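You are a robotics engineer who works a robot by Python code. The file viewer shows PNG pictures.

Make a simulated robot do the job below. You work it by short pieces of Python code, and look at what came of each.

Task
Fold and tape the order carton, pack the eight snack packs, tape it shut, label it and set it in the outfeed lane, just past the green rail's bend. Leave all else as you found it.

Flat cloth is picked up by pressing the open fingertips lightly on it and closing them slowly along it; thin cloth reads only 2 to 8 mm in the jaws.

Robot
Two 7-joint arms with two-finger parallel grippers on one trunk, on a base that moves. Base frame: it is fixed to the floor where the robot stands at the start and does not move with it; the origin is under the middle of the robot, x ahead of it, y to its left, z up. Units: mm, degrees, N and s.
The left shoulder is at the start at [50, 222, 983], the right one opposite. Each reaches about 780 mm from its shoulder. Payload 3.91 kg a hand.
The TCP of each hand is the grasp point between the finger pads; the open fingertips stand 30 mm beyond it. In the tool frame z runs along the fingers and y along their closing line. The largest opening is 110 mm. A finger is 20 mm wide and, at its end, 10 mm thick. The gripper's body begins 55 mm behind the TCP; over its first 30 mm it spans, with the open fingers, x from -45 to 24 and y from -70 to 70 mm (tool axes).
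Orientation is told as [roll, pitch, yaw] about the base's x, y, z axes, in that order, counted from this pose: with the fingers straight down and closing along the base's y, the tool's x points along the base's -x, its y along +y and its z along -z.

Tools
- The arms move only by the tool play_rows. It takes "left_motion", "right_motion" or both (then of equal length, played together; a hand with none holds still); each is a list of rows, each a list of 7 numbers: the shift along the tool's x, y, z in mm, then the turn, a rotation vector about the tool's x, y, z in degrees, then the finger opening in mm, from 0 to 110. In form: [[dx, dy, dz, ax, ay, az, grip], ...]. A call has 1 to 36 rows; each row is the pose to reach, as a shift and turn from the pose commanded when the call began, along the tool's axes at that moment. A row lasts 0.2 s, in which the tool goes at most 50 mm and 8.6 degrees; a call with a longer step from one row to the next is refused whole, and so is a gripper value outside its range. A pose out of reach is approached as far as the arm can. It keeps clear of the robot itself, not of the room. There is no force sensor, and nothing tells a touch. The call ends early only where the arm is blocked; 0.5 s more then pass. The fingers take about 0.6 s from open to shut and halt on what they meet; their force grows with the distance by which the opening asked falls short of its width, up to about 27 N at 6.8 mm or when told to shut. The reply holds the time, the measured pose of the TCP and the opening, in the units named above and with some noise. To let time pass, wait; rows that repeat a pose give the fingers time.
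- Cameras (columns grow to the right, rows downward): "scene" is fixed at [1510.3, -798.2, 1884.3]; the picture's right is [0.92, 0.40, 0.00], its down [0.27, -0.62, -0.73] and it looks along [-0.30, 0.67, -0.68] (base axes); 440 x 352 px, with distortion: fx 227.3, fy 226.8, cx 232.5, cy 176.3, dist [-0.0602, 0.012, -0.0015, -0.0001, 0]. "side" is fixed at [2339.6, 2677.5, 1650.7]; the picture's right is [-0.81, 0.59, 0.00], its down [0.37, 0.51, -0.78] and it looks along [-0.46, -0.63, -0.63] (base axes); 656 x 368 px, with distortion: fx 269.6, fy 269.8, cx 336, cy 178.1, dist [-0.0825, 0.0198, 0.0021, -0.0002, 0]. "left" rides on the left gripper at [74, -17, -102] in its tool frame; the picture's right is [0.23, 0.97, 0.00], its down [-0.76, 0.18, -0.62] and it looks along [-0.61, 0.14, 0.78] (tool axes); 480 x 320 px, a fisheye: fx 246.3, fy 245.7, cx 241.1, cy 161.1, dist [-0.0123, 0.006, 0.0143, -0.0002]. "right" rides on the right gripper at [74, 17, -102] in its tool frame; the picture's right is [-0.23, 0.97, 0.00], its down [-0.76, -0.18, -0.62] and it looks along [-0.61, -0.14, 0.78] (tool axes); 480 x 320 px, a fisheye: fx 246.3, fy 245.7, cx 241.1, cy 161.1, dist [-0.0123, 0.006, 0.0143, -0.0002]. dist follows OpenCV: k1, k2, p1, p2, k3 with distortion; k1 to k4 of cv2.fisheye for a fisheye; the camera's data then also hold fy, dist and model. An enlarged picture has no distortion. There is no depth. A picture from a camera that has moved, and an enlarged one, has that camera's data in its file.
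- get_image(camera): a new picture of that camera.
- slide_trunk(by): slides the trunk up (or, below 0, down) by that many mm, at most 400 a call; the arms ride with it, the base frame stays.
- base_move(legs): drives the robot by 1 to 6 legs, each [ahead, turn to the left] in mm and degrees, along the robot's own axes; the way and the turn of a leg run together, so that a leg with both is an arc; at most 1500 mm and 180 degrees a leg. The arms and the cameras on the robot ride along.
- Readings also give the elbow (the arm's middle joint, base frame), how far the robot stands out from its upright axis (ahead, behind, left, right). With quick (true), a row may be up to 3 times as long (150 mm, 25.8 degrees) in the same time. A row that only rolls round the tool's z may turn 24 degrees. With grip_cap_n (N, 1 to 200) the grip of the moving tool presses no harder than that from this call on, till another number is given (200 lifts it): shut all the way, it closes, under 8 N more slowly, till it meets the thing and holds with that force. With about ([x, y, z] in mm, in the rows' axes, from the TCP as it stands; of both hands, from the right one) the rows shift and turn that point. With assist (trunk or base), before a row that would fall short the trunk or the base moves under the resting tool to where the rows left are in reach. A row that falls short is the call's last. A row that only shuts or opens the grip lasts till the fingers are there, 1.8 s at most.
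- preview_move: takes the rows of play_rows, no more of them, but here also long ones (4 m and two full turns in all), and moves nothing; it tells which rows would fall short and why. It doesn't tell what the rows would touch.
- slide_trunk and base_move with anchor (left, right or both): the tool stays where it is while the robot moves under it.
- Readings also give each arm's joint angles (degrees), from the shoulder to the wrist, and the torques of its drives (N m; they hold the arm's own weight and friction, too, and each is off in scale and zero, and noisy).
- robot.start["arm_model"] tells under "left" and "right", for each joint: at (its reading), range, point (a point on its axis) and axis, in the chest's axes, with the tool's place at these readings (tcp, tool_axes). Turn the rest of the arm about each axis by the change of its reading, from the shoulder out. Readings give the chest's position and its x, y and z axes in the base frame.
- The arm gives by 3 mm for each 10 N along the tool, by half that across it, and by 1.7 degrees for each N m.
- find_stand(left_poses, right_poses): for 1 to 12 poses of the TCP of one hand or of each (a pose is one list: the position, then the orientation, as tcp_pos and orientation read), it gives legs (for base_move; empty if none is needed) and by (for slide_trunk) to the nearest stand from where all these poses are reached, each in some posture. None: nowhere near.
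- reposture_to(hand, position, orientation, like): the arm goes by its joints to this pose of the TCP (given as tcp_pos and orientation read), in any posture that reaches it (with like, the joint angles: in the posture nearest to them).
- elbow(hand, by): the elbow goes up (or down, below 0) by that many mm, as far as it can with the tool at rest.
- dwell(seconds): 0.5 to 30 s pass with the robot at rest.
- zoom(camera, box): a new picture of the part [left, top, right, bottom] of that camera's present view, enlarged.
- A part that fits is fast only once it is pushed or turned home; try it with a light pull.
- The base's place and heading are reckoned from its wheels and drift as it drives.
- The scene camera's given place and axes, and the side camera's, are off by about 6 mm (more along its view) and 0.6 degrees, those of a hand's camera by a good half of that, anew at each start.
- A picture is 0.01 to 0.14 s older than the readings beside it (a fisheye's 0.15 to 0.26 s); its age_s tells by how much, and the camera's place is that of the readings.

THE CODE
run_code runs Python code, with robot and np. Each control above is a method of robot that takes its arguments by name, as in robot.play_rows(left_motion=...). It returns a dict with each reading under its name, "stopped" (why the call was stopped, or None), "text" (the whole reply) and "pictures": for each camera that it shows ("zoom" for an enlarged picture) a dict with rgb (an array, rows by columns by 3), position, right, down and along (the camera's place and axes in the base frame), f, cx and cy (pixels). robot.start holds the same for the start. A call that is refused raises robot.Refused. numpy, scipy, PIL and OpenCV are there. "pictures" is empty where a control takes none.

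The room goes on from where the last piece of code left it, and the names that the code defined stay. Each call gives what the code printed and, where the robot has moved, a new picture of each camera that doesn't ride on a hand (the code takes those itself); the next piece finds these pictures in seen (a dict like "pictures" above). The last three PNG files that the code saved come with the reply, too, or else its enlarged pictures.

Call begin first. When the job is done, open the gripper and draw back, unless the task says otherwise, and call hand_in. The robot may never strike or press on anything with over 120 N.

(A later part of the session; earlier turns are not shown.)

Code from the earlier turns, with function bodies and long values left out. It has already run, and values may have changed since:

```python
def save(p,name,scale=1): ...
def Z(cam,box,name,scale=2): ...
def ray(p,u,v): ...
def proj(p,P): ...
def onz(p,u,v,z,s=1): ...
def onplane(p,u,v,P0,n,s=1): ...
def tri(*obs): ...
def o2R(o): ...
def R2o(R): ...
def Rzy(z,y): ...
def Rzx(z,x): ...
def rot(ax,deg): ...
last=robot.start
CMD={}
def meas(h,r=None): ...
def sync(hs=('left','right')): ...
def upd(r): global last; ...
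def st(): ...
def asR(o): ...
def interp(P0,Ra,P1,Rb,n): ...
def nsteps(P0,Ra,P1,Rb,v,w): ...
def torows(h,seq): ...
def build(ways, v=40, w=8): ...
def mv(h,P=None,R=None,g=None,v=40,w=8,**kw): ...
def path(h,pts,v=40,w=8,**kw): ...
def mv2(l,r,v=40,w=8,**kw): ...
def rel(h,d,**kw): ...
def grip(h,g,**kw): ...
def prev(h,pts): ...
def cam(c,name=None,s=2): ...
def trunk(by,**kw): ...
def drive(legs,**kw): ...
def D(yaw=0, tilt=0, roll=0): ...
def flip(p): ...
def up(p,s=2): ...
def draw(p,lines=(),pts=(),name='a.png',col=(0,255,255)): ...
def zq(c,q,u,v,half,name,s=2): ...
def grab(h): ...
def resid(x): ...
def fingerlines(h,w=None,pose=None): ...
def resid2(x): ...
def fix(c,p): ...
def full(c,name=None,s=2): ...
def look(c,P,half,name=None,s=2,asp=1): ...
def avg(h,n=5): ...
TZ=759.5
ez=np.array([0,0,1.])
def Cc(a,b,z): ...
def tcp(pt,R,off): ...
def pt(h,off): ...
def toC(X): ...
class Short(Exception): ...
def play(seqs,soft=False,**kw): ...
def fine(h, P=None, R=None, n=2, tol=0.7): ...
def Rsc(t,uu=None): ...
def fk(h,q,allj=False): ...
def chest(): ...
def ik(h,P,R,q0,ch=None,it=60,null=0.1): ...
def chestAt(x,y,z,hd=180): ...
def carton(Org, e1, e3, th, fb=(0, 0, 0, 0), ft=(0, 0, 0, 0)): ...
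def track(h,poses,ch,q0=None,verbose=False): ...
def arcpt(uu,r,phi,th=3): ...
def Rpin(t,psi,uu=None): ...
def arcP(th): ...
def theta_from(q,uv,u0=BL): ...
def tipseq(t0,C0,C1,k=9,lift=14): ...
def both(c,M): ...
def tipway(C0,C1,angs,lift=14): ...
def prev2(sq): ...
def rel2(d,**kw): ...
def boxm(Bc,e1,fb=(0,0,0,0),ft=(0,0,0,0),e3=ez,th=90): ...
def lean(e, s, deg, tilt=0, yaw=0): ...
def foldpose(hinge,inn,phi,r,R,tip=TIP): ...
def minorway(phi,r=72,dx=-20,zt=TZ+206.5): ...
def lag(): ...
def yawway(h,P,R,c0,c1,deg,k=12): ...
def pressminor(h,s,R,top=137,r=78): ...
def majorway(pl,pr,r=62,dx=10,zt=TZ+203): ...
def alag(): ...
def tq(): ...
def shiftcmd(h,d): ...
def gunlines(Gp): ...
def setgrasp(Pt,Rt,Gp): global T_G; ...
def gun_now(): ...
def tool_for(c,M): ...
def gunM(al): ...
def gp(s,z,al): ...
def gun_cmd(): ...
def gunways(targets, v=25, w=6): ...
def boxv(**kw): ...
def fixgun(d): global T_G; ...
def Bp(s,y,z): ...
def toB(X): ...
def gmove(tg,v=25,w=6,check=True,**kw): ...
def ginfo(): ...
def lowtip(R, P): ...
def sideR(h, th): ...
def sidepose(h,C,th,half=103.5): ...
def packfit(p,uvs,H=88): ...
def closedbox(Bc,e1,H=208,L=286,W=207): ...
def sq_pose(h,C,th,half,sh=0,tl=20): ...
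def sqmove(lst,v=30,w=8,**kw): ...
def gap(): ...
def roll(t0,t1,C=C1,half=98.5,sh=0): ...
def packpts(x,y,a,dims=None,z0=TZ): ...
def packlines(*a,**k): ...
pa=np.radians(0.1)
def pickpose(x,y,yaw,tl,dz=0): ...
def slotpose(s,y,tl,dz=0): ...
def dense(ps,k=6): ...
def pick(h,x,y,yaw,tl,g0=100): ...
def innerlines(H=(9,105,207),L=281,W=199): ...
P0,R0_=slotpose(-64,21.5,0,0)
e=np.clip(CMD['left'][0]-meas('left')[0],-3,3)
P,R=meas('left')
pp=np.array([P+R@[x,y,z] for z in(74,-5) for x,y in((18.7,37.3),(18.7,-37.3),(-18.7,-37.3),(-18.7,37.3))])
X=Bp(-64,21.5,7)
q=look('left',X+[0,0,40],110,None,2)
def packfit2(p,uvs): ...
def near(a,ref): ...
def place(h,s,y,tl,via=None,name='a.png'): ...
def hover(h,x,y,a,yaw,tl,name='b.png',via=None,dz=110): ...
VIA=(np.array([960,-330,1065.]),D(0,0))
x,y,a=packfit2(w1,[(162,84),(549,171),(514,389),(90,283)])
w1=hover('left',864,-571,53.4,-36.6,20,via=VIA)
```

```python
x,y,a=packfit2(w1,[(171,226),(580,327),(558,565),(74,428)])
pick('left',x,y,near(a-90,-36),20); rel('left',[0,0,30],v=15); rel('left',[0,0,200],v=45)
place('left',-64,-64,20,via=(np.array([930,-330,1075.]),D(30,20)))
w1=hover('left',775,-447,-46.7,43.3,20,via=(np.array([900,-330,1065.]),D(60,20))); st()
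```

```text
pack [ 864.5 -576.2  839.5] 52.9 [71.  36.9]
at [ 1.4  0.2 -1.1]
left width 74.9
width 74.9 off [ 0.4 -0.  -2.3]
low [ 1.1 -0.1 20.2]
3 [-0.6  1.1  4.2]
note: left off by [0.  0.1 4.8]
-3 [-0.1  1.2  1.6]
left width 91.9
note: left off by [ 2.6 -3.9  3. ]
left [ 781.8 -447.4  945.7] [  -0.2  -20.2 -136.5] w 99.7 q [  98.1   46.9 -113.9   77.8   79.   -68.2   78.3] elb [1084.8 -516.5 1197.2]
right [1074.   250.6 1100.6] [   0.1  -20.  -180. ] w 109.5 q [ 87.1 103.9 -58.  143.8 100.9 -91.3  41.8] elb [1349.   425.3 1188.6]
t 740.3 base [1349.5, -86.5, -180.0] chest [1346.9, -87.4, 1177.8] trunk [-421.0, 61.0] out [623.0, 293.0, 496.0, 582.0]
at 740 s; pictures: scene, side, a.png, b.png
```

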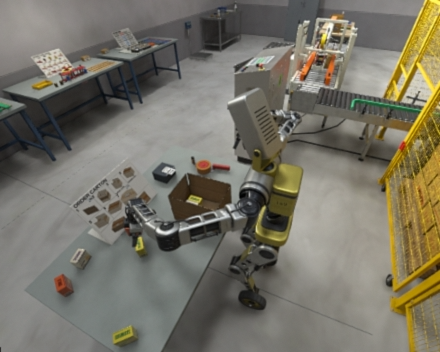

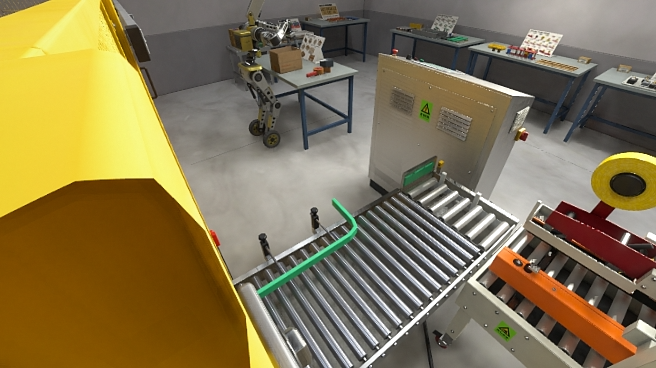

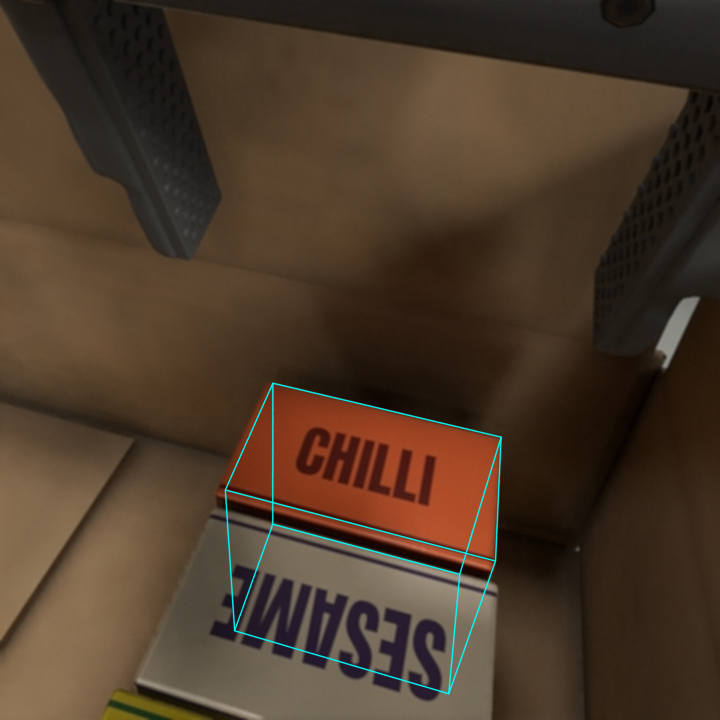

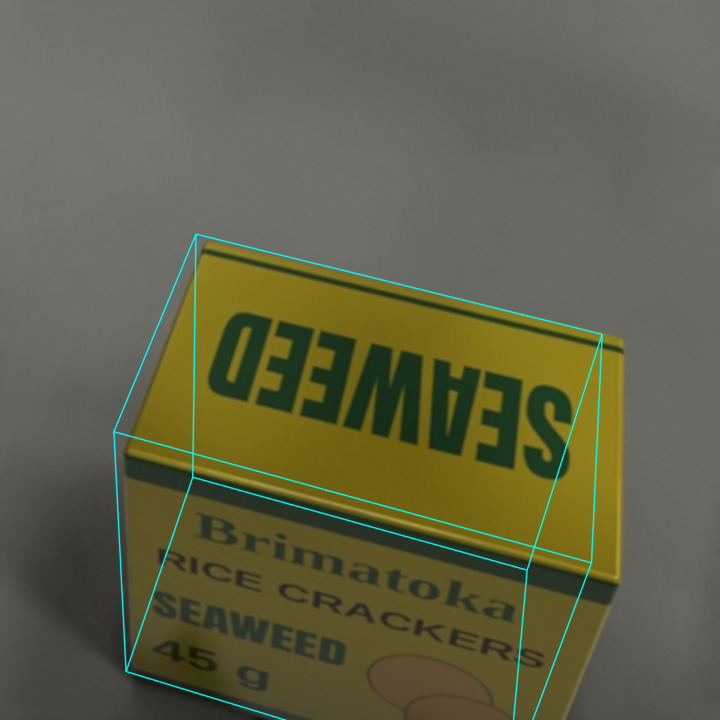

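```python
x,y,a=packfit2(w1,[(206,240),(625,340),(620,581),(124,449)])
pick('left',x,y,near(a-90,43),20,96); rel('left',[0,0,30],v=15); rel('left',[0,0,200],v=45)
place('left',-64,64,20,via=(np.array([880,-280,1075.]),D(-20,20)))
for tl in (25,30,35):
    print(tl,track('left',dense([CMD['left'],pickpose(668,-363,-60.9,tl,110),pickpose(668,-363,-60.9,tl)]),chest())[0], track('left',dense([CMD['left'],slotpose(64,64,tl,215),slotpose(64,64,tl)]),chest())[0])
```

```text
pack [ 774.5 -443.1  839.5] -46.2 [71.3 36.9]
at [-0.2 -1.6  0.1]
left width 74.7
width 74.7 off [ 0.5 -0.4 -0.3]
low [-1.8 -1.7 19.6]
3 [0.6 0.1 2.8]
-3 [-2.1 -1.3 -3. ]
-5 [-2.1 -1.3 -3.1]
left width 91.6
25 [42.3  4.4] [ 0.  23.5]
30 [46.2 17.2] [ 0.  21.3]
35 [46.3 17.2] [ 0.  19.4]
at 763 s; pictures: scene, side, a.png
```

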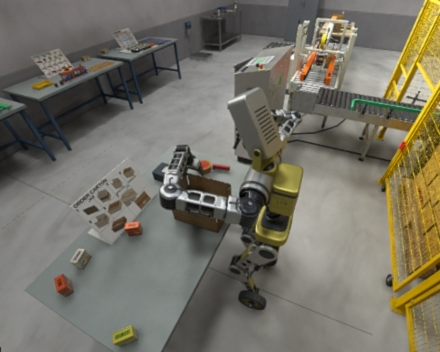

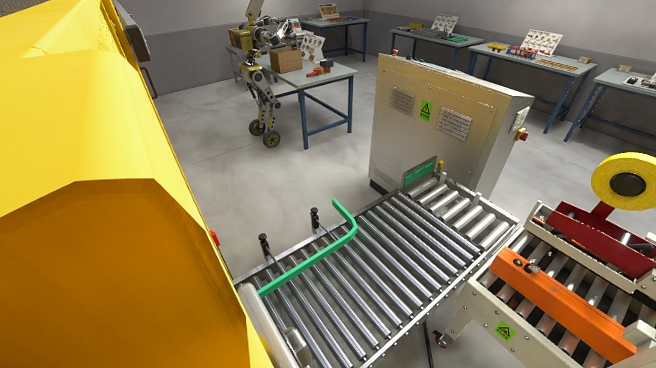

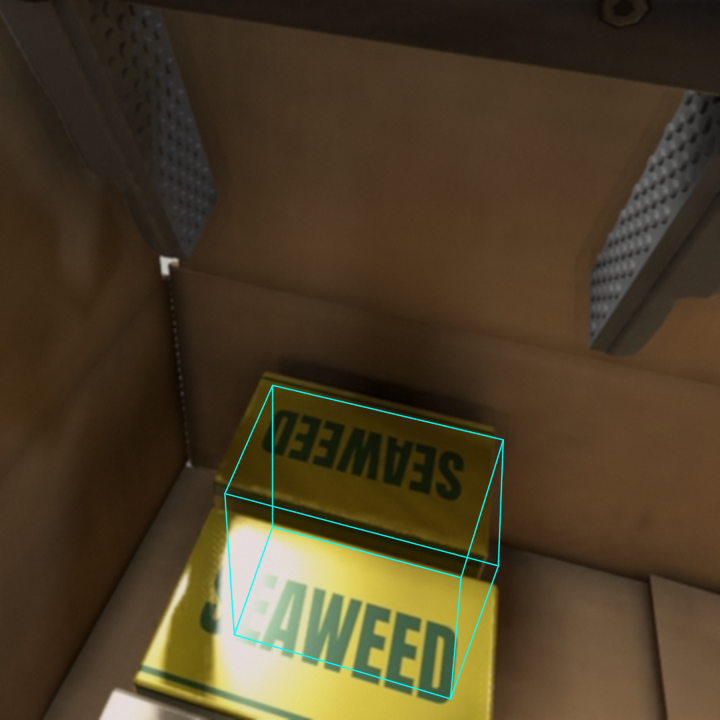

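```python
for tl in (30,35,40):
    print(tl,track('left',dense([CMD['left'],(np.array([850,-300,1050.]),D(0,25)),pickpose(668,-363,29,tl,110),pickpose(668,-363,29,tl)]),chest())[0])
w1=hover('left',672,-363,29,29,35,via=(np.array([850,-300,1050.]),D(0,25)),dz=100); st()
w1=look('left',[672,-363,TZ+50],85,None,1.7); draw(w1,packlines(672,-363,29),name='b.png')
look('scene',[680,-380,850],40,'c.png',2,asp=1.25)
```

```text
30 [ 0. 32.]
35 [ 0.  33.6]
40 [ 0.  33.6]
left [ 681.6 -359.   930.2] [   0.   -35.2 -151.1] w 99.4 q [  91.4   26.6 -113.2   59.4   67.1  -57.1   75.2] elb [1022.3 -428.1 1174.1]
right [1074.   250.6 1100.6] [   0.1  -20.  -180. ] w 109.5 q [ 85.5 104.  -56.1 143.6 101.4 -91.2  41.7] elb [1345.3  428.9 1189.8]
t 767.6 base [1349.5, -86.5, -180.0] chest [1346.5, -86.8, 1175.3] trunk [-421.0, 61.0] out [717.0, 293.0, 410.0, 582.0]
at 768 s; pictures: scene, side, b.png, c.png
```

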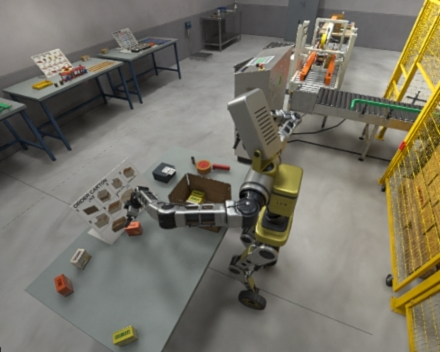

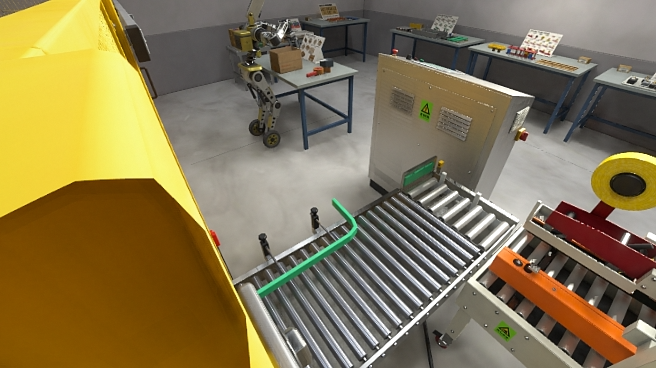

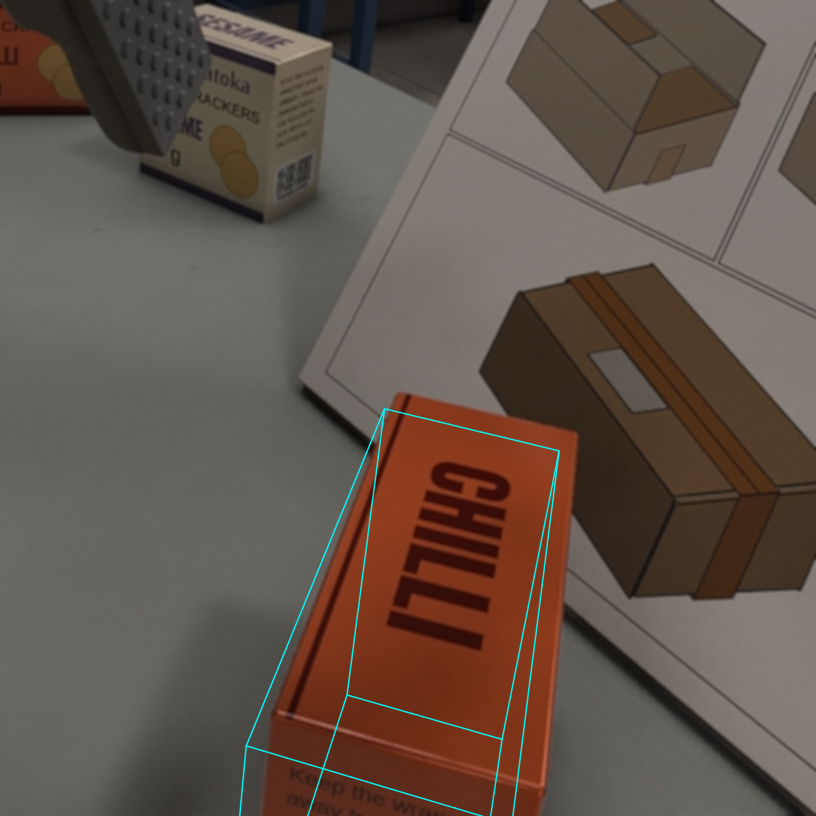

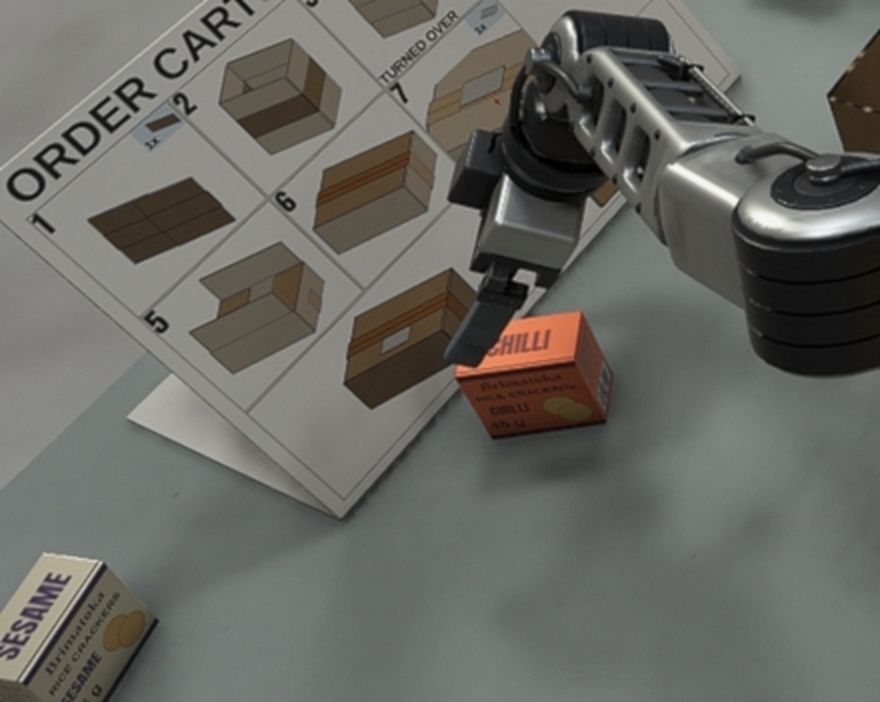

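```python
x,y,a=packfit2(w1,[(399,391),(579,433),(546,788),(272,709)])
off=pick('left',x,y,a,35,66); rel('left',[0,0,30],v=15)
path('left',[pickpose(x+20,y,a,35,70),pickpose(930,-450,20,35,70)],v=35)
P0,_=pickpose(930,-450,20,35,0); mv('left',P0+[0,0,12],v=20)
for dz in (2,-2,-4):
    mv('left',P0+[0,0,dz+off[2]],v=4); upd(robot.dwell(seconds=.5)); d=meas('left')[0]-P0; print(dz,d)
    if d[2]-dz-off[2]>1.2 and dz<0: break
grip('left',70); upd(robot.dwell(seconds=.5)); rel('left',[0,0,60],v=15); rel('left',[0,0,50],v=30)
w1=hover('left',930,-450,20,-70,20)
```

```text
pack [ 667.2 -362.5  839.5] 29.1 [70.1 37.7]
at [ 0.6 -2.2 -0.9]
left width 39.8
width 39.8 off [ 0.7 -2.  -0.7]
2 [ 0.2 -2.5  2. ]
-2 [-1.2 -2.2 -0.6]
left width 69.7
at 787 s; pictures: scene, side, b.png
```

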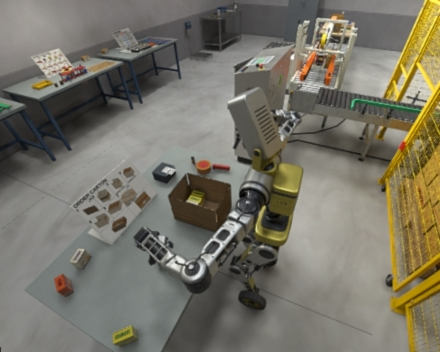

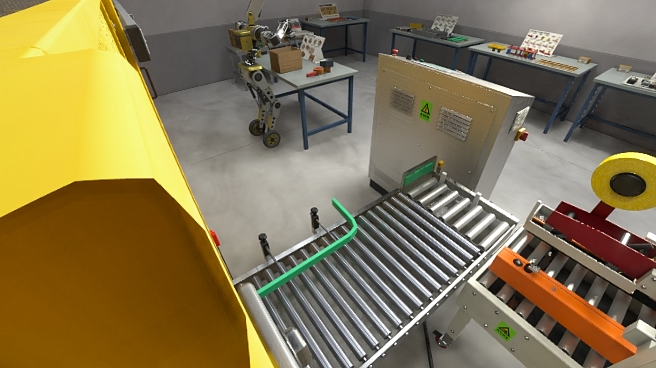

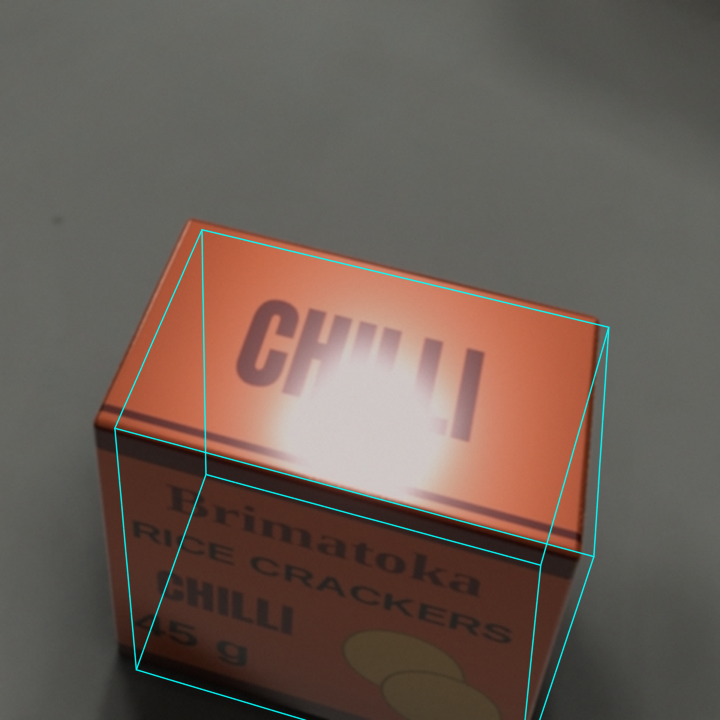

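```python
x,y,a=packfit2(w1,[(190,218),(601,319),(580,553),(94,420)])
pick('left',x,y,near(a-90,-70),20); rel('left',[0,0,30],v=15); rel('left',[0,0,200],v=45)
place('left',64,64,20)
mv('left',[1000,-400,1100],D(20,30),100); mv('left',[1080,-700,1100],D(75,45)); upd(robot.dwell(seconds=.5))
s3=full('left','b.png',2); st()
pS=full('scene','c.png',2.5)
```

```text
pack [ 928.2 -451.2  839.5] 19.5 [71.1 36.8]
at [-0.9  0.1 -0.4]
left width 74.6
width 74.6 off [-0.7  0.2  0.1]
low [-1.  -0.8 19.1]
3 [ 0.6 -0.6  4.5]
-3 [ 0.4 -0.8 -1.2]
left width 91.7
MSG: left hand out of reach, approached as far as the arm can: row 9 (row 9: joint 4 at its end (1 is at the shoulder); short by 26.0 mm and 8.0 degrees)
STOPPED: None
left [1014.4 -244.9 1075.7] [  2.8 -26.1 151.7] w 99.6 q [108.3  60.8 -90.9 144.1  84.4 -79.2  57.4] elb [1145.5 -562.2 1233.1]
right [1073.9  250.7 1100.6] [   0.1  -20.2 -180. ] w 109.5 q [ 86.6 104.4 -58.7 144.1 100.2 -90.4  41.6] elb [1350.7  426.1 1197.2]
t 810.1 base [1349.5, -86.5, -180.0] chest [1348.2, -87.5, 1181.5] trunk [-422.0, 60.0] out [381.0, 293.0, 530.0, 582.0]
Traceback (most recent call last):
  File "code153", line 4, in <module>
    mv('left',[1000,-400,1100],D(20,30),100); mv('left',[1080,-700,1100],D(75,45)); upd(robot.dwell(seconds=.5))
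    ~~^^^^^^^^^^^^^^^^^^^^^^^^^^^^^^^^^^^^^^
  File "code6", line 65, in mv
    def mv(h,P=None,R=None,g=None,v=40,w=8,**kw): return play(build([{h:(P,R,g)}],v,w),**kw)
                                                         ~~~~^^^^^^^^^^^^^^^^^^^^^^^^^^^^^^^
  File "code25", line 6, in play
    if not ok and not soft: st(); raise Short()
                                  ^^^^^^^^^^^^^
Short
at 810 s; pictures: scene, side, a.png
```

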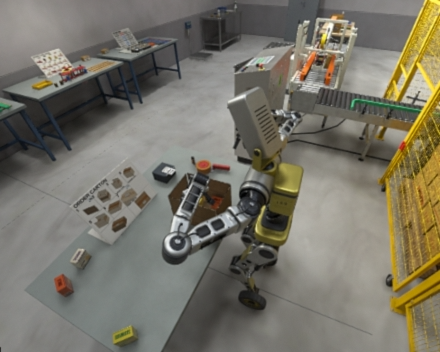

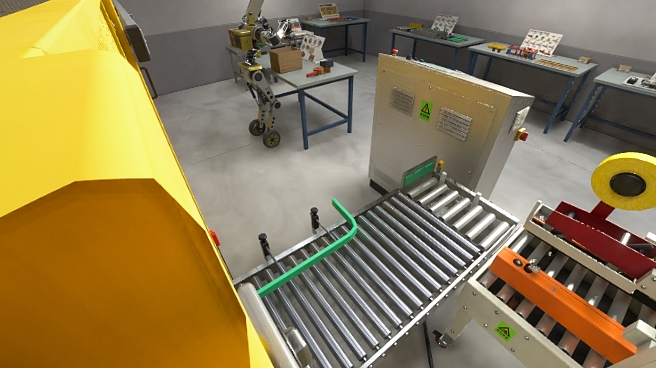

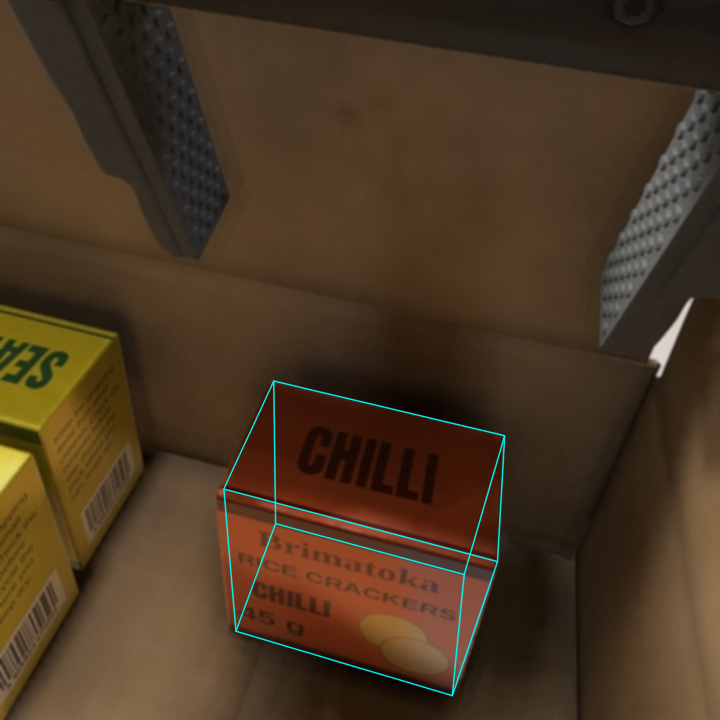

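```python
mv('left',[920,-400,1080],D(10,20),100); mv('left',[1060,-800,1080],D(70,45)); upd(robot.dwell(seconds=.5))
s3=full('left','b.png',2); st()
mv('left',[1150,-850,1080],D(105,40)); upd(robot.dwell(seconds=.5))
s4=full('left','a.png',2); st()
pS=full('scene','c.png',2.5)
```

```text
note: left off by [-3.9  0.4  6. ]
left [1056.6 -799.8 1085.6] [   0.3  -44.9 -110.3] w 99.6 q [111.5 109.2 -97.3  97.8  47.  -79.   56.9] elb [1370.5 -598.4 1154.7]
right [1073.7  250.8 1100.8] [   0.1  -20.2 -180. ] w 109.5 q [ 88.5 104.2 -60.6 144.2  99.8 -90.7  41.7] elb [1349.7  427.  1192.3]
t 815.5 base [1349.5, -86.5, -180.0] chest [1347.9, -87.0, 1183.2] trunk [-422.0, 60.0] out [360.0, 293.0, 759.0, 582.0]
note: left off by [-0.6 -1.9  7.1]
left [1149.3 -851.8 1087.1] [  0.3 -40.1 -75.5] w 99.6 q [109.1 107.  -92.7  83.6  42.8 -95.3  72.9] elb [1364.7 -599.1 1158.1]
right [1073.7  250.8 1100.8] [   0.1  -20.2 -180. ] w 109.5 q [ 88.5 104.2 -60.6 144.2  99.8 -90.7  41.7] elb [1349.7  427.  1192.3]
t 818.2 base [1349.5, -86.5, -180.0] chest [1347.9, -87.0, 1183.2] trunk [-422.0, 60.0] out [294.0, 293.0, 805.0, 582.0]
at 818 s; pictures: scene, side, b.png, a.png, c.png
```

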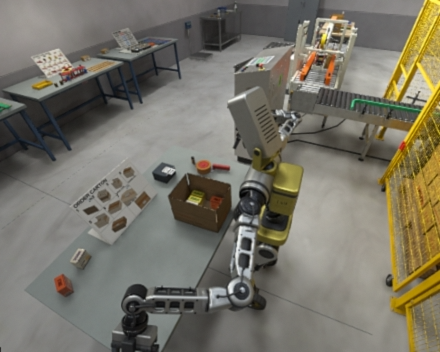

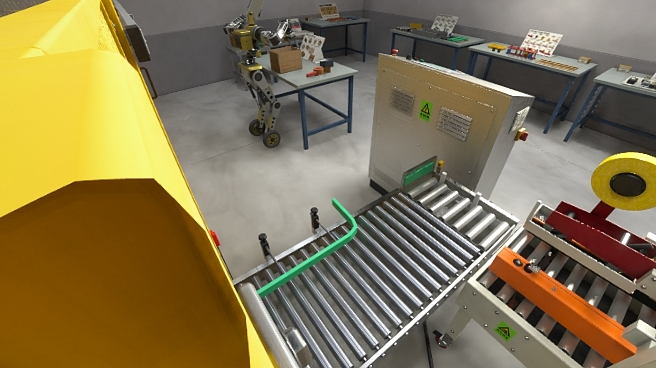

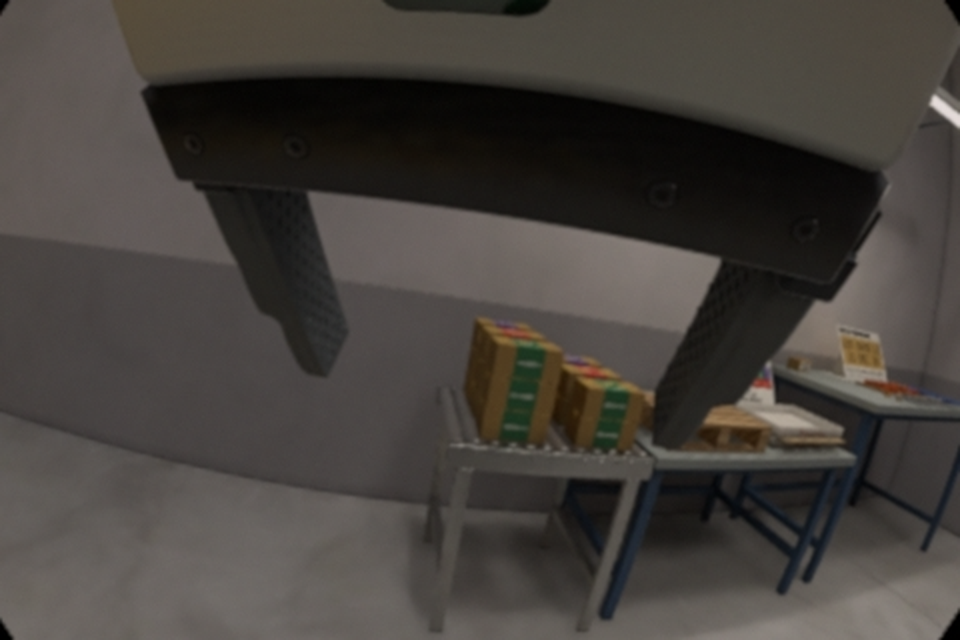

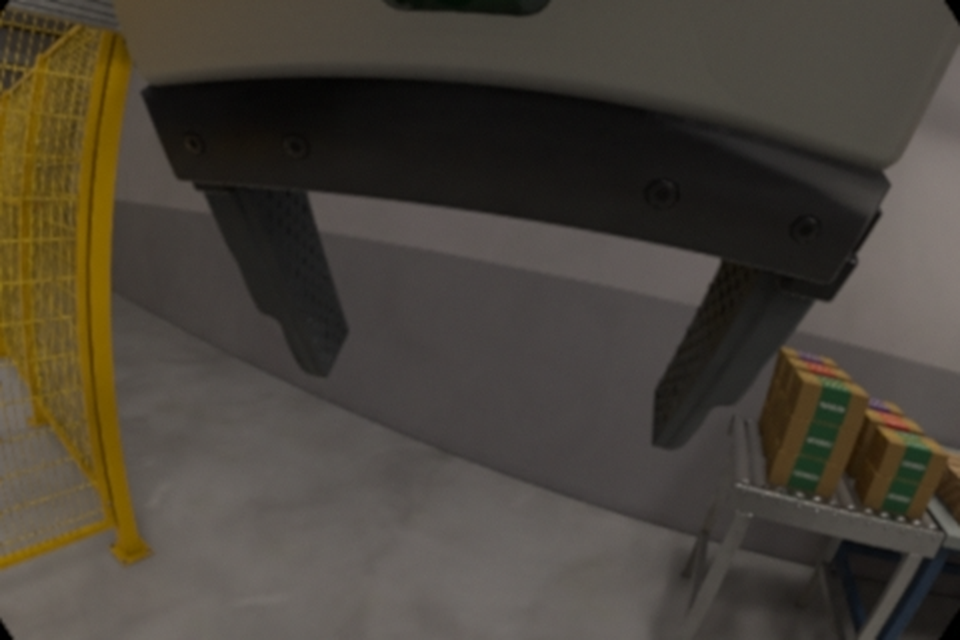

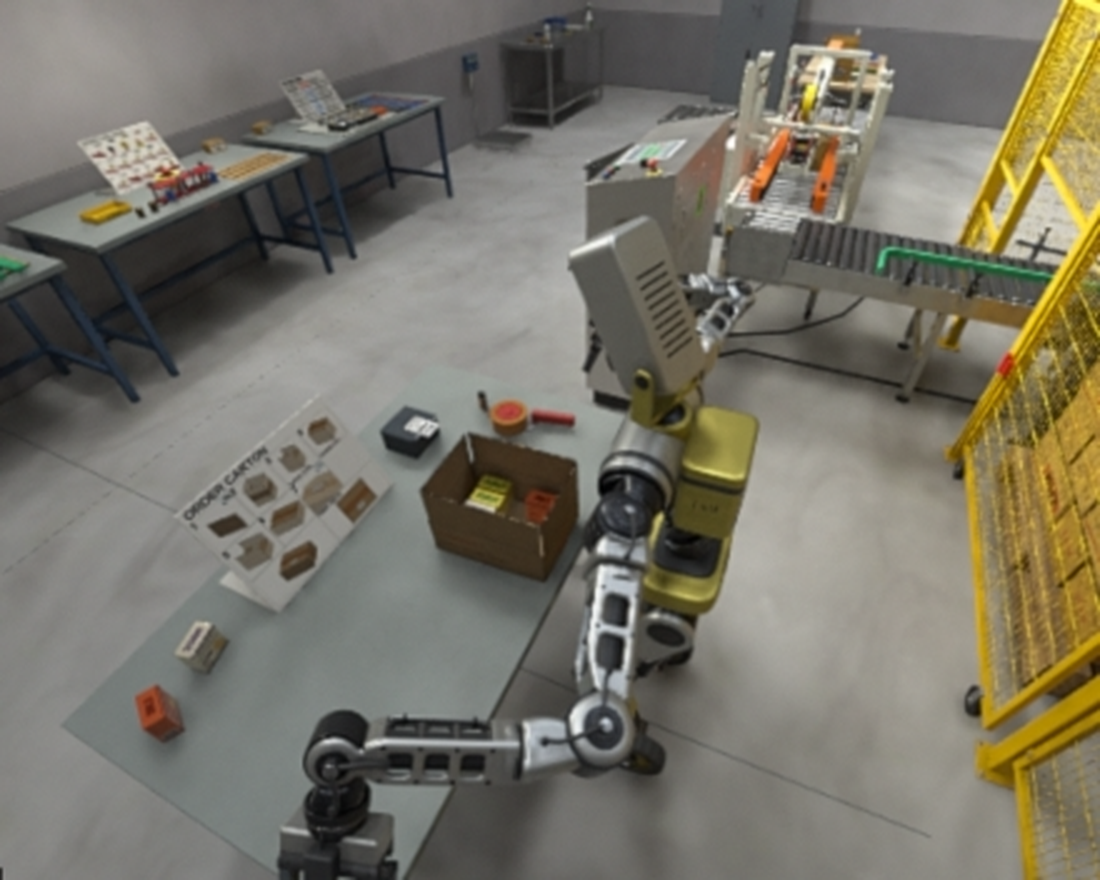

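```python
mv('left',[1060,-750,1080],D(60,30)); mv('left',[930,-380,1080],D(0,30))
drive([[-220,0]])
bx,by,hd=last['robot x, y, heading']
mv2(([bx-480,by-190,1040],D(-10,55),100),([bx-480,by+190,1040],D(10,55),100)); st()
for h in('left','right'):
    r=upd(robot.elbow(hand=h,by=-250)); 
sync(); st()
```

```text
note: left off by [-3.8 -0.1  3.1]
[1571.8, -84.8, -179.8]
MSG: right hand out of reach, approached as far as the arm can: row 1 (row 1: joint 4 at its end (1 is at the shoulder); short by 23.0 mm and 3.0 degrees)
STOPPED: None
left [1139.9 -362.2 1077.6] [ -0.1 -33.  178.4] w 99.6 q [100.1  74.3 -88.  128.7  73.  -77.6  54.6] elb [1421.6 -586.8 1194.3]
right [1286.3  246.4 1098.1] [   0.1  -21.7 -179.6] w 99.6 q [ 88.6 100.9 -60.7 143.5  97.9 -90.3  43.6] elb [1559.9  433.  1187.2]
t 825.8 base [1569.5, -86.8, -180.0] chest [1570.9, -85.8, 1177.5] trunk [-419.0, 63.0] out [458.0, 293.0, 565.0, 584.0]
Traceback (most recent call last):
  File "code155", line 4, in <module>
    mv2(([bx-480,by-190,1040],D(-10,55),100),([bx-480,by+190,1040],D(10,55),100)); st()
    ~~~^^^^^^^^^^^^^^^^^^^^^^^^^^^^^^^^^^^^^^^^^^^^^^^^^^^^^^^^^^^^^^^^^^^^^^^^^^
  File "code6", line 67, in mv2
    def mv2(l,r,v=40,w=8,**kw): return play(build([{'left':l,'right':r}],v,w),**kw)
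                                       ~~~~^^^^^^^^^^^^^^^^^^^^^^^^^^^^^^^^^^^^^^^^
  File "code25", line 6, in play
    if not ok and not soft: st(); raise Short()
                                  ^^^^^^^^^^^^^
Short
at 826 s; pictures: scene, side
```

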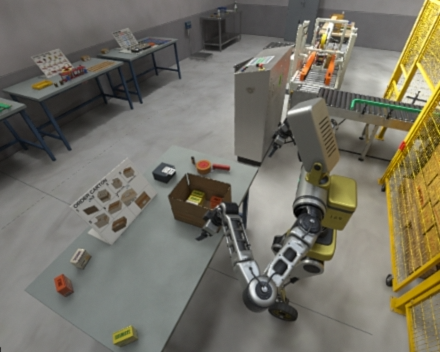

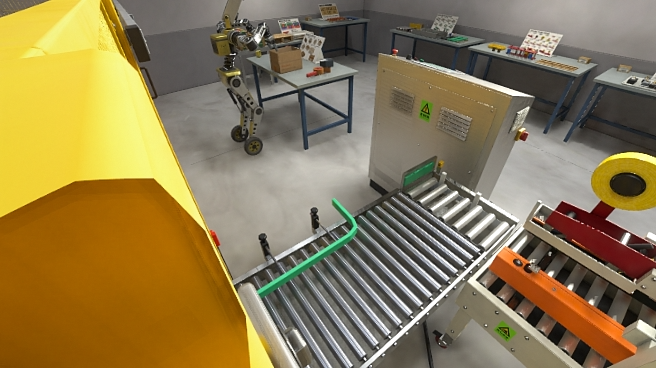

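```python
mv('right',[1130,240,1060],D(0,22))
mv2(([bx-520,by-200,1040],D(-10,45),100),([bx-520,by+200,1040],D(10,45),100)); st()
for h in('left','right'):
    r=upd(robot.elbow(hand=h,by=-250)); 
sync(); st()
```

```text
left [1051.5 -284.6 1041.2] [  0.3 -45.1 169.8] w 99.6 q [ 92.7  57.3 -93.1 117.6  52.6 -62.   60.4] elb [1343.5 -546.1 1181.5]
right [1049.8  113.9 1039.1] [   0.1  -45.  -170.2] w 99.6 q [ 76.5  56.2 -74.  117.2  50.1 -68.9  54.3] elb [1346.8  375.  1136.8]
t 828.4 base [1569.5, -86.8, -180.0] chest [1569.9, -84.6, 1173.2] trunk [-419.0, 63.0] out [559.0, 293.0, 523.0, 525.0]
left [1050.7 -285.  1039.9] [  0.2 -45.2 169.8] w 99.6 q [  32.1    3.6   -2.3  117.7   10.3 -104.2   -1.6] elb [1345.4 -324.8  934.9]
right [1050.3  114.1 1039.1] [   0.5  -45.2 -170.2] w 99.6 q [  32.7   11.1   -6.9  117.3   16.9 -102.2    6.2] elb [1346.4  194.3  940.5]
t 833.3 base [1569.5, -86.8, -180.0] chest [1570.1, -85.7, 1177.6] trunk [-419.0, 63.0] out [559.0, 293.0, 293.0, 331.0]
at 833 s; pictures: scene, side
```

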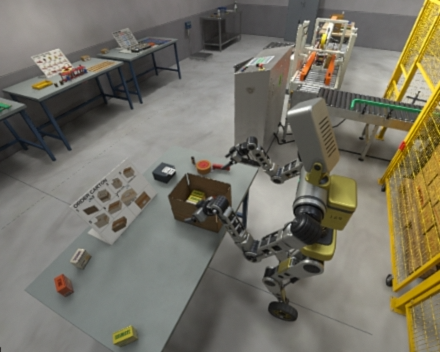

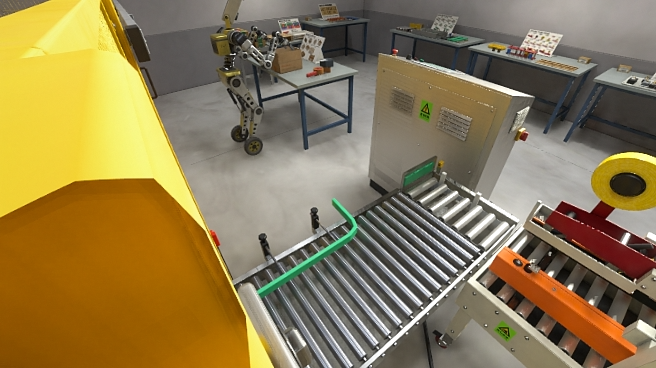

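```python
print('fence feet',onz(pS,975,712,0),onz(pS,985,770,0),onz(pS,958,478,0),onz(pS,1020,875,0))
drive([[-50,0],[0,90],[880,0]]); st()
drive([[500,-90]]); st()
a=full('left','a.png'); b=full('right','b.png')
```

```text
fence feet [2412.6  378.1    0. ] [2434.2  193.3    0. ] [2400.  1540.5    0. ] [2511.9  -68.8    0. ]
[1615.5, -970.1, -91.4]
left [ 1802.5 -1496.7  1040.1] [   0.1  -45.3 -101.5] w 99.6 q [  32.1    3.6   -2.1  117.7   10.5 -104.2   -1.7] elb [ 1848.9 -1202.9   937.6]
right [ 1402.4 -1487.8  1039. ] [  0.2 -45.  -81.4] w 99.6 q [  32.7   11.3   -7.2  117.3   16.9 -102.2    6.4] elb [ 1328.9 -1187.1   942.9]
t 842.4 base [1615.5, -970.1, -91.4] chest [1613.7, -972.6, 1177.7] trunk [-420.0, 63.0] out [559.0, 293.0, 293.0, 333.0]
[1297.2, -1274.3, 178.8]
left [  772.6 -1467.5  1041. ] [  0.2 -45.4 168.8] w 99.6 q [  32.1    3.7   -2.1  117.7   10.5 -104.2   -1.7] elb [ 1067.3 -1511.9   938. ]
right [  780.3 -1067.3  1039.8] [   0.2  -45.1 -171.3] w 99.6 q [  32.8   11.4   -7.1  117.4   16.9 -102.3    6.5] elb [1077.9 -994.7  943.7]
t 846.9 base [1297.2, -1274.3, 178.8] chest [1297.0, -1277.5, 1178.0] trunk [-420.0, 63.0] out [559.0, 293.0, 293.0, 333.0]
at 847 s; pictures: scene, side, a.png, b.png
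```

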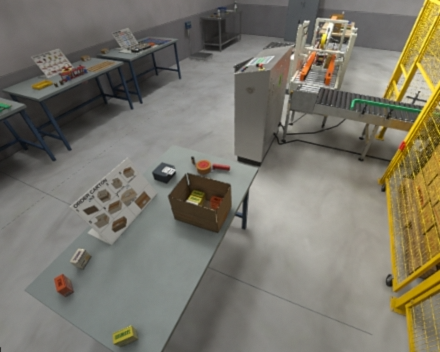

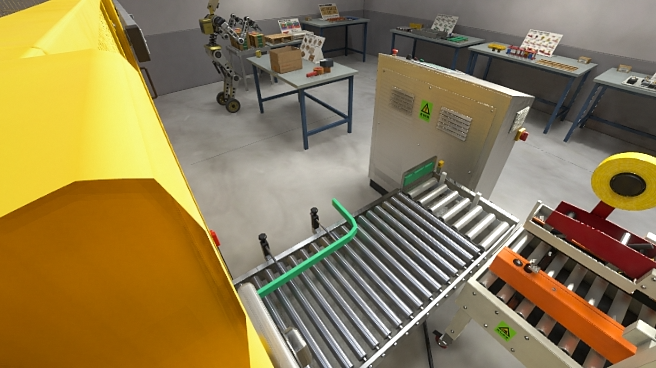

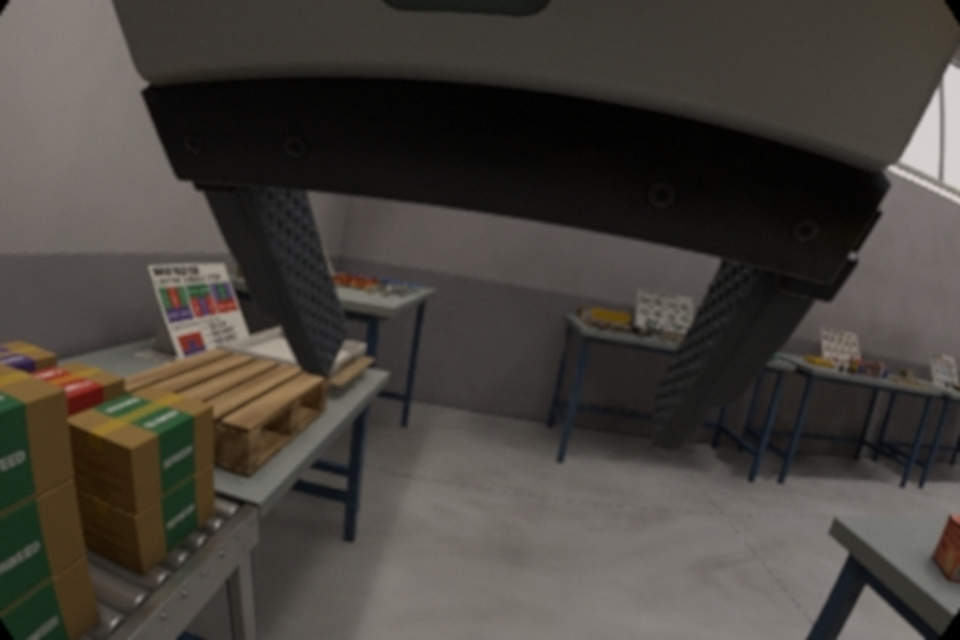

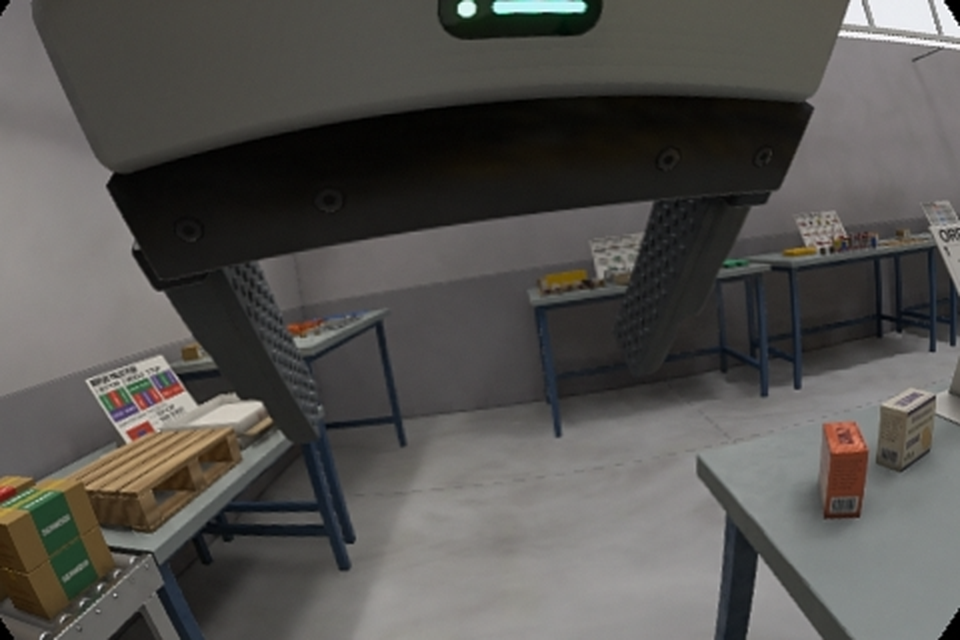

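```python
print('my table',onz(b,698,456,TZ),onz(b,880,640,TZ),onz(a,836,517,TZ))
print('other',onz(a,262,505,TZ),onz(a,389,373,TZ),onz(b,155,552,TZ),onz(a,120,640,TZ-20))
drive([[540,0]]); 
drive([[0,-90]]); st()
mv2(([CMD['left'][0][0],CMD['left'][0][1],1060],rot(ez,-90)@D(-10,15),100),([CMD['right'][0][0],CMD['right'][0][1],1060],rot(ez,-90)@D(10,15),100)); upd(robot.dwell(seconds=.5)); st()
a=full('left','a.png',2.5); b=full('right','b.png',2.5)
```

```text
my table [ 355.1 -816.2  759.5] [ 721.7 -824.9  759.5] [ 353.  -815.9  759.5]
other [  436.4 -1650.4   759.5] [ -228.9 -1596.2   759.5] [  440.6 -1539.7   759.5] [  663.1 -1693.5   739.5]
[756.7, -1265.4, 177.7]
[760.1, -1263.8, 87.6]
left [ 578.4 -736.6 1040.1] [  0.  -45.3  77.6] w 99.6 q [  32.     3.7   -2.1  117.8   10.6 -104.2   -1.7] elb [  526.2 -1030.4   935.2]
right [ 978.6 -750.5 1039.3] [  0.1 -45.   97.5] w 99.6 q [  32.7   11.4   -7.1  117.4   16.9 -102.2    6.4] elb [ 1043.8 -1051.5   942.2]
t 854.4 base [760.1, -1263.8, 87.6] chest [757.9, -1264.3, 1177.9] trunk [-420.0, 63.0] out [559.0, 293.0, 293.0, 333.0]
left [ 579.  -736.  1060.4] [  0.2 -15.   79.9] w 99.6 q [  64.    30.1  -37.9   94.7   55.1 -114.9   32.5] elb [ 408.5 -956.6 1076.5]
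right [ 979.6 -749.9 1060.4] [  0.1 -15.   99.9] w 99.6 q [  62.5   28.8  -34.8   94.1   54.1 -115.7   26.6] elb [1123.3 -984.3 1071.3]
t 856.4 base [760.1, -1263.8, 87.6] chest [757.4, -1264.4, 1178.8] trunk [-420.0, 63.0] out [552.0, 293.0, 434.0, 429.0]
at 856 s; pictures: scene, side, a.png, b.png
```

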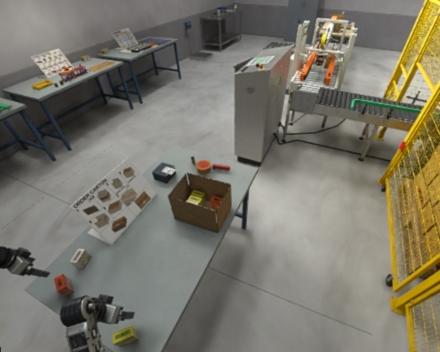

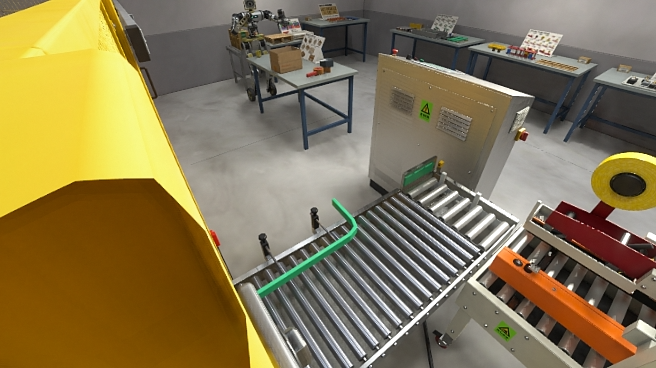

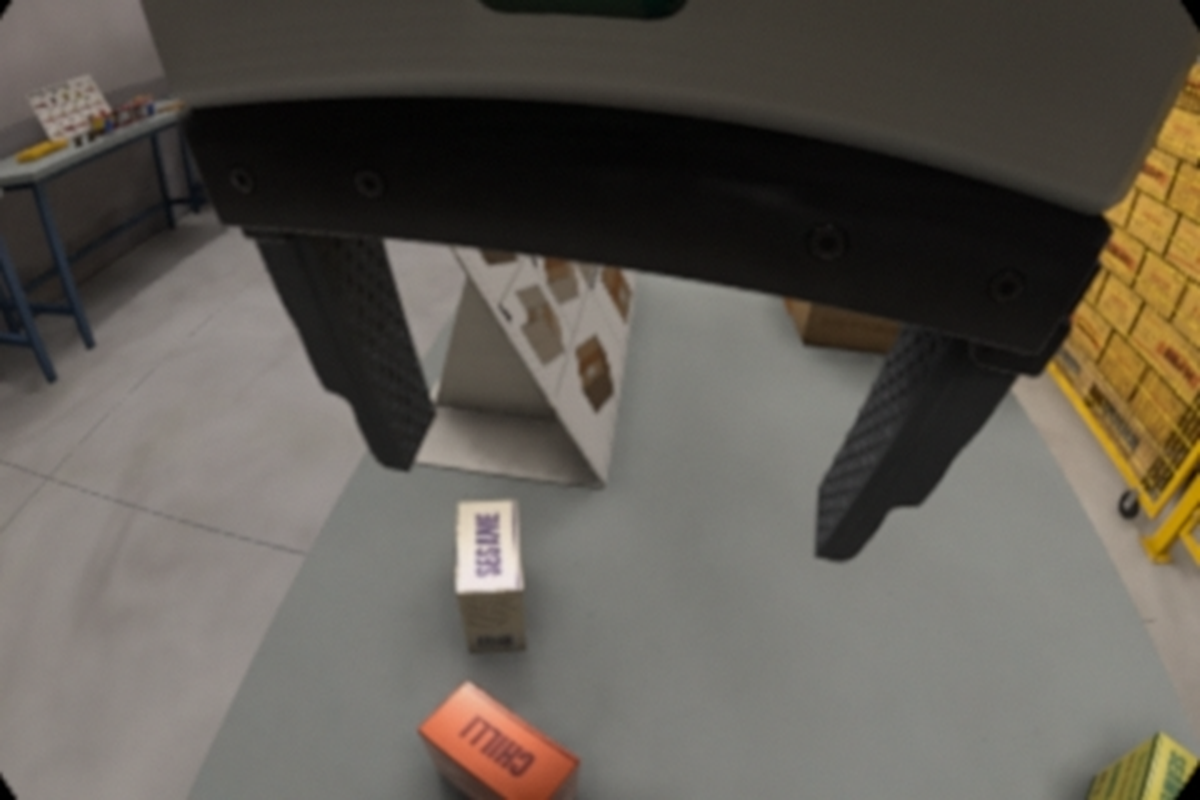

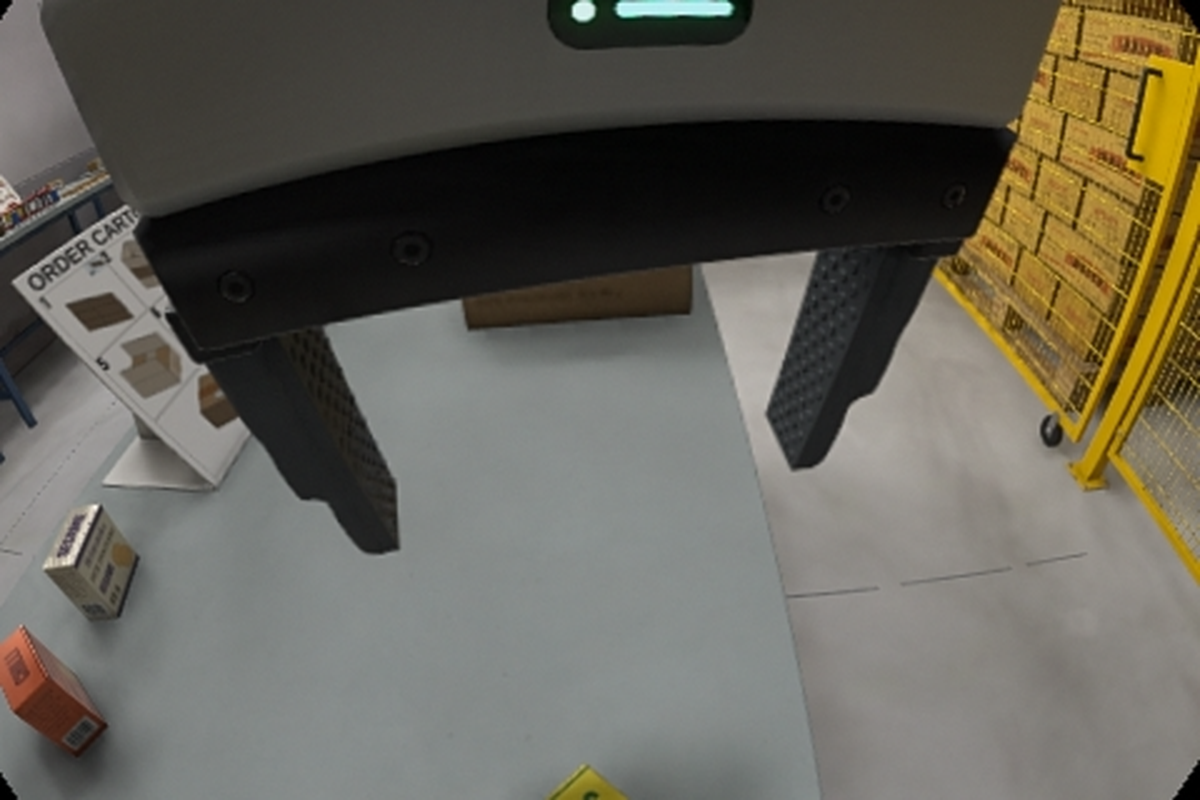

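```python
print(packfit(a,[(457,501),(518,500),(525,589),(457,594)],80),packfit(a,[(467,680),(581,759),(545,806),(419,730)],80))
print('card corner',onz(a,606,487,TZ),'box corners',onz(b,467,329,TZ),onz(b,691,313,TZ))
drive([[170,0]]); st()
for nm,h,ps in [('swfar','right',[pickpose(955,-790,-45,0,110),pickpose(955,-790,-45,0),pickpose(955,-790,-45,0,60),pickpose(960,-540,-75,0,60),pickpose(960,-540,-75,0)]),
    ('chilli3','right',[pickpose(760,-737,-100,20,110),pickpose(560,-733,-121.5,20,110),pickpose(560,-733,-121.5,20)]),
    ('ses','left',[pickpose(535,-602,-165,0,110),pickpose(535,-602,-165,0)])]:
    w,o=track(h,dense([CMD[h]]+ps),chest()); print(nm,w,np.round(o[-1]))
```

```text
(array([ 514.8, -593.4,  839.5]), np.float64(-79.0), array([73.4, 39.8])) (array([ 540. , -722.2,  839.5]), np.float64(-29.2), array([72.4, 34. ]))
card corner [ 587.9 -455.5  759.5] box corners [ 822.3 -183.9  759.5] [1102.9 -189.   759.5]
STOPPED stopped in leg 1: the robot was blocked (the scanner: something stands in the base's way); the commanded pose is now the measured one
[767.6, -1105.9, 87.4]
left [ 588.8 -579.6 1060.6] [  0.1 -15.1  79.6] w 99.6 q [  63.9   30.1  -37.7   94.6   55.3 -114.9   32.4] elb [ 416.3 -798.4 1077. ]
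right [ 988.5 -596.6 1059. ] [  0.2 -15.1  99.6] w 99.6 q [  62.5   28.8  -34.8   94.1   54.  -115.7   26.5] elb [1131.  -829.8 1070.7]
t 862.1 base [767.6, -1105.9, 87.4] chest [765.1, -1107.5, 1178.1] trunk [-420.0, 62.0] out [552.0, 293.0, 434.0, 429.0]
swfar [ 0.  13.9] [ 73.  18. -87.  48.  79. -77.  13.]
chilli3 [166.5   0. ] [ 57. -23. -91.  47.  40. -93. 113.]
ses [ 0.  15.8] [ 71.  43. -91.  81.  78. -75. -33.]
at 862 s; pictures: scene, side
```

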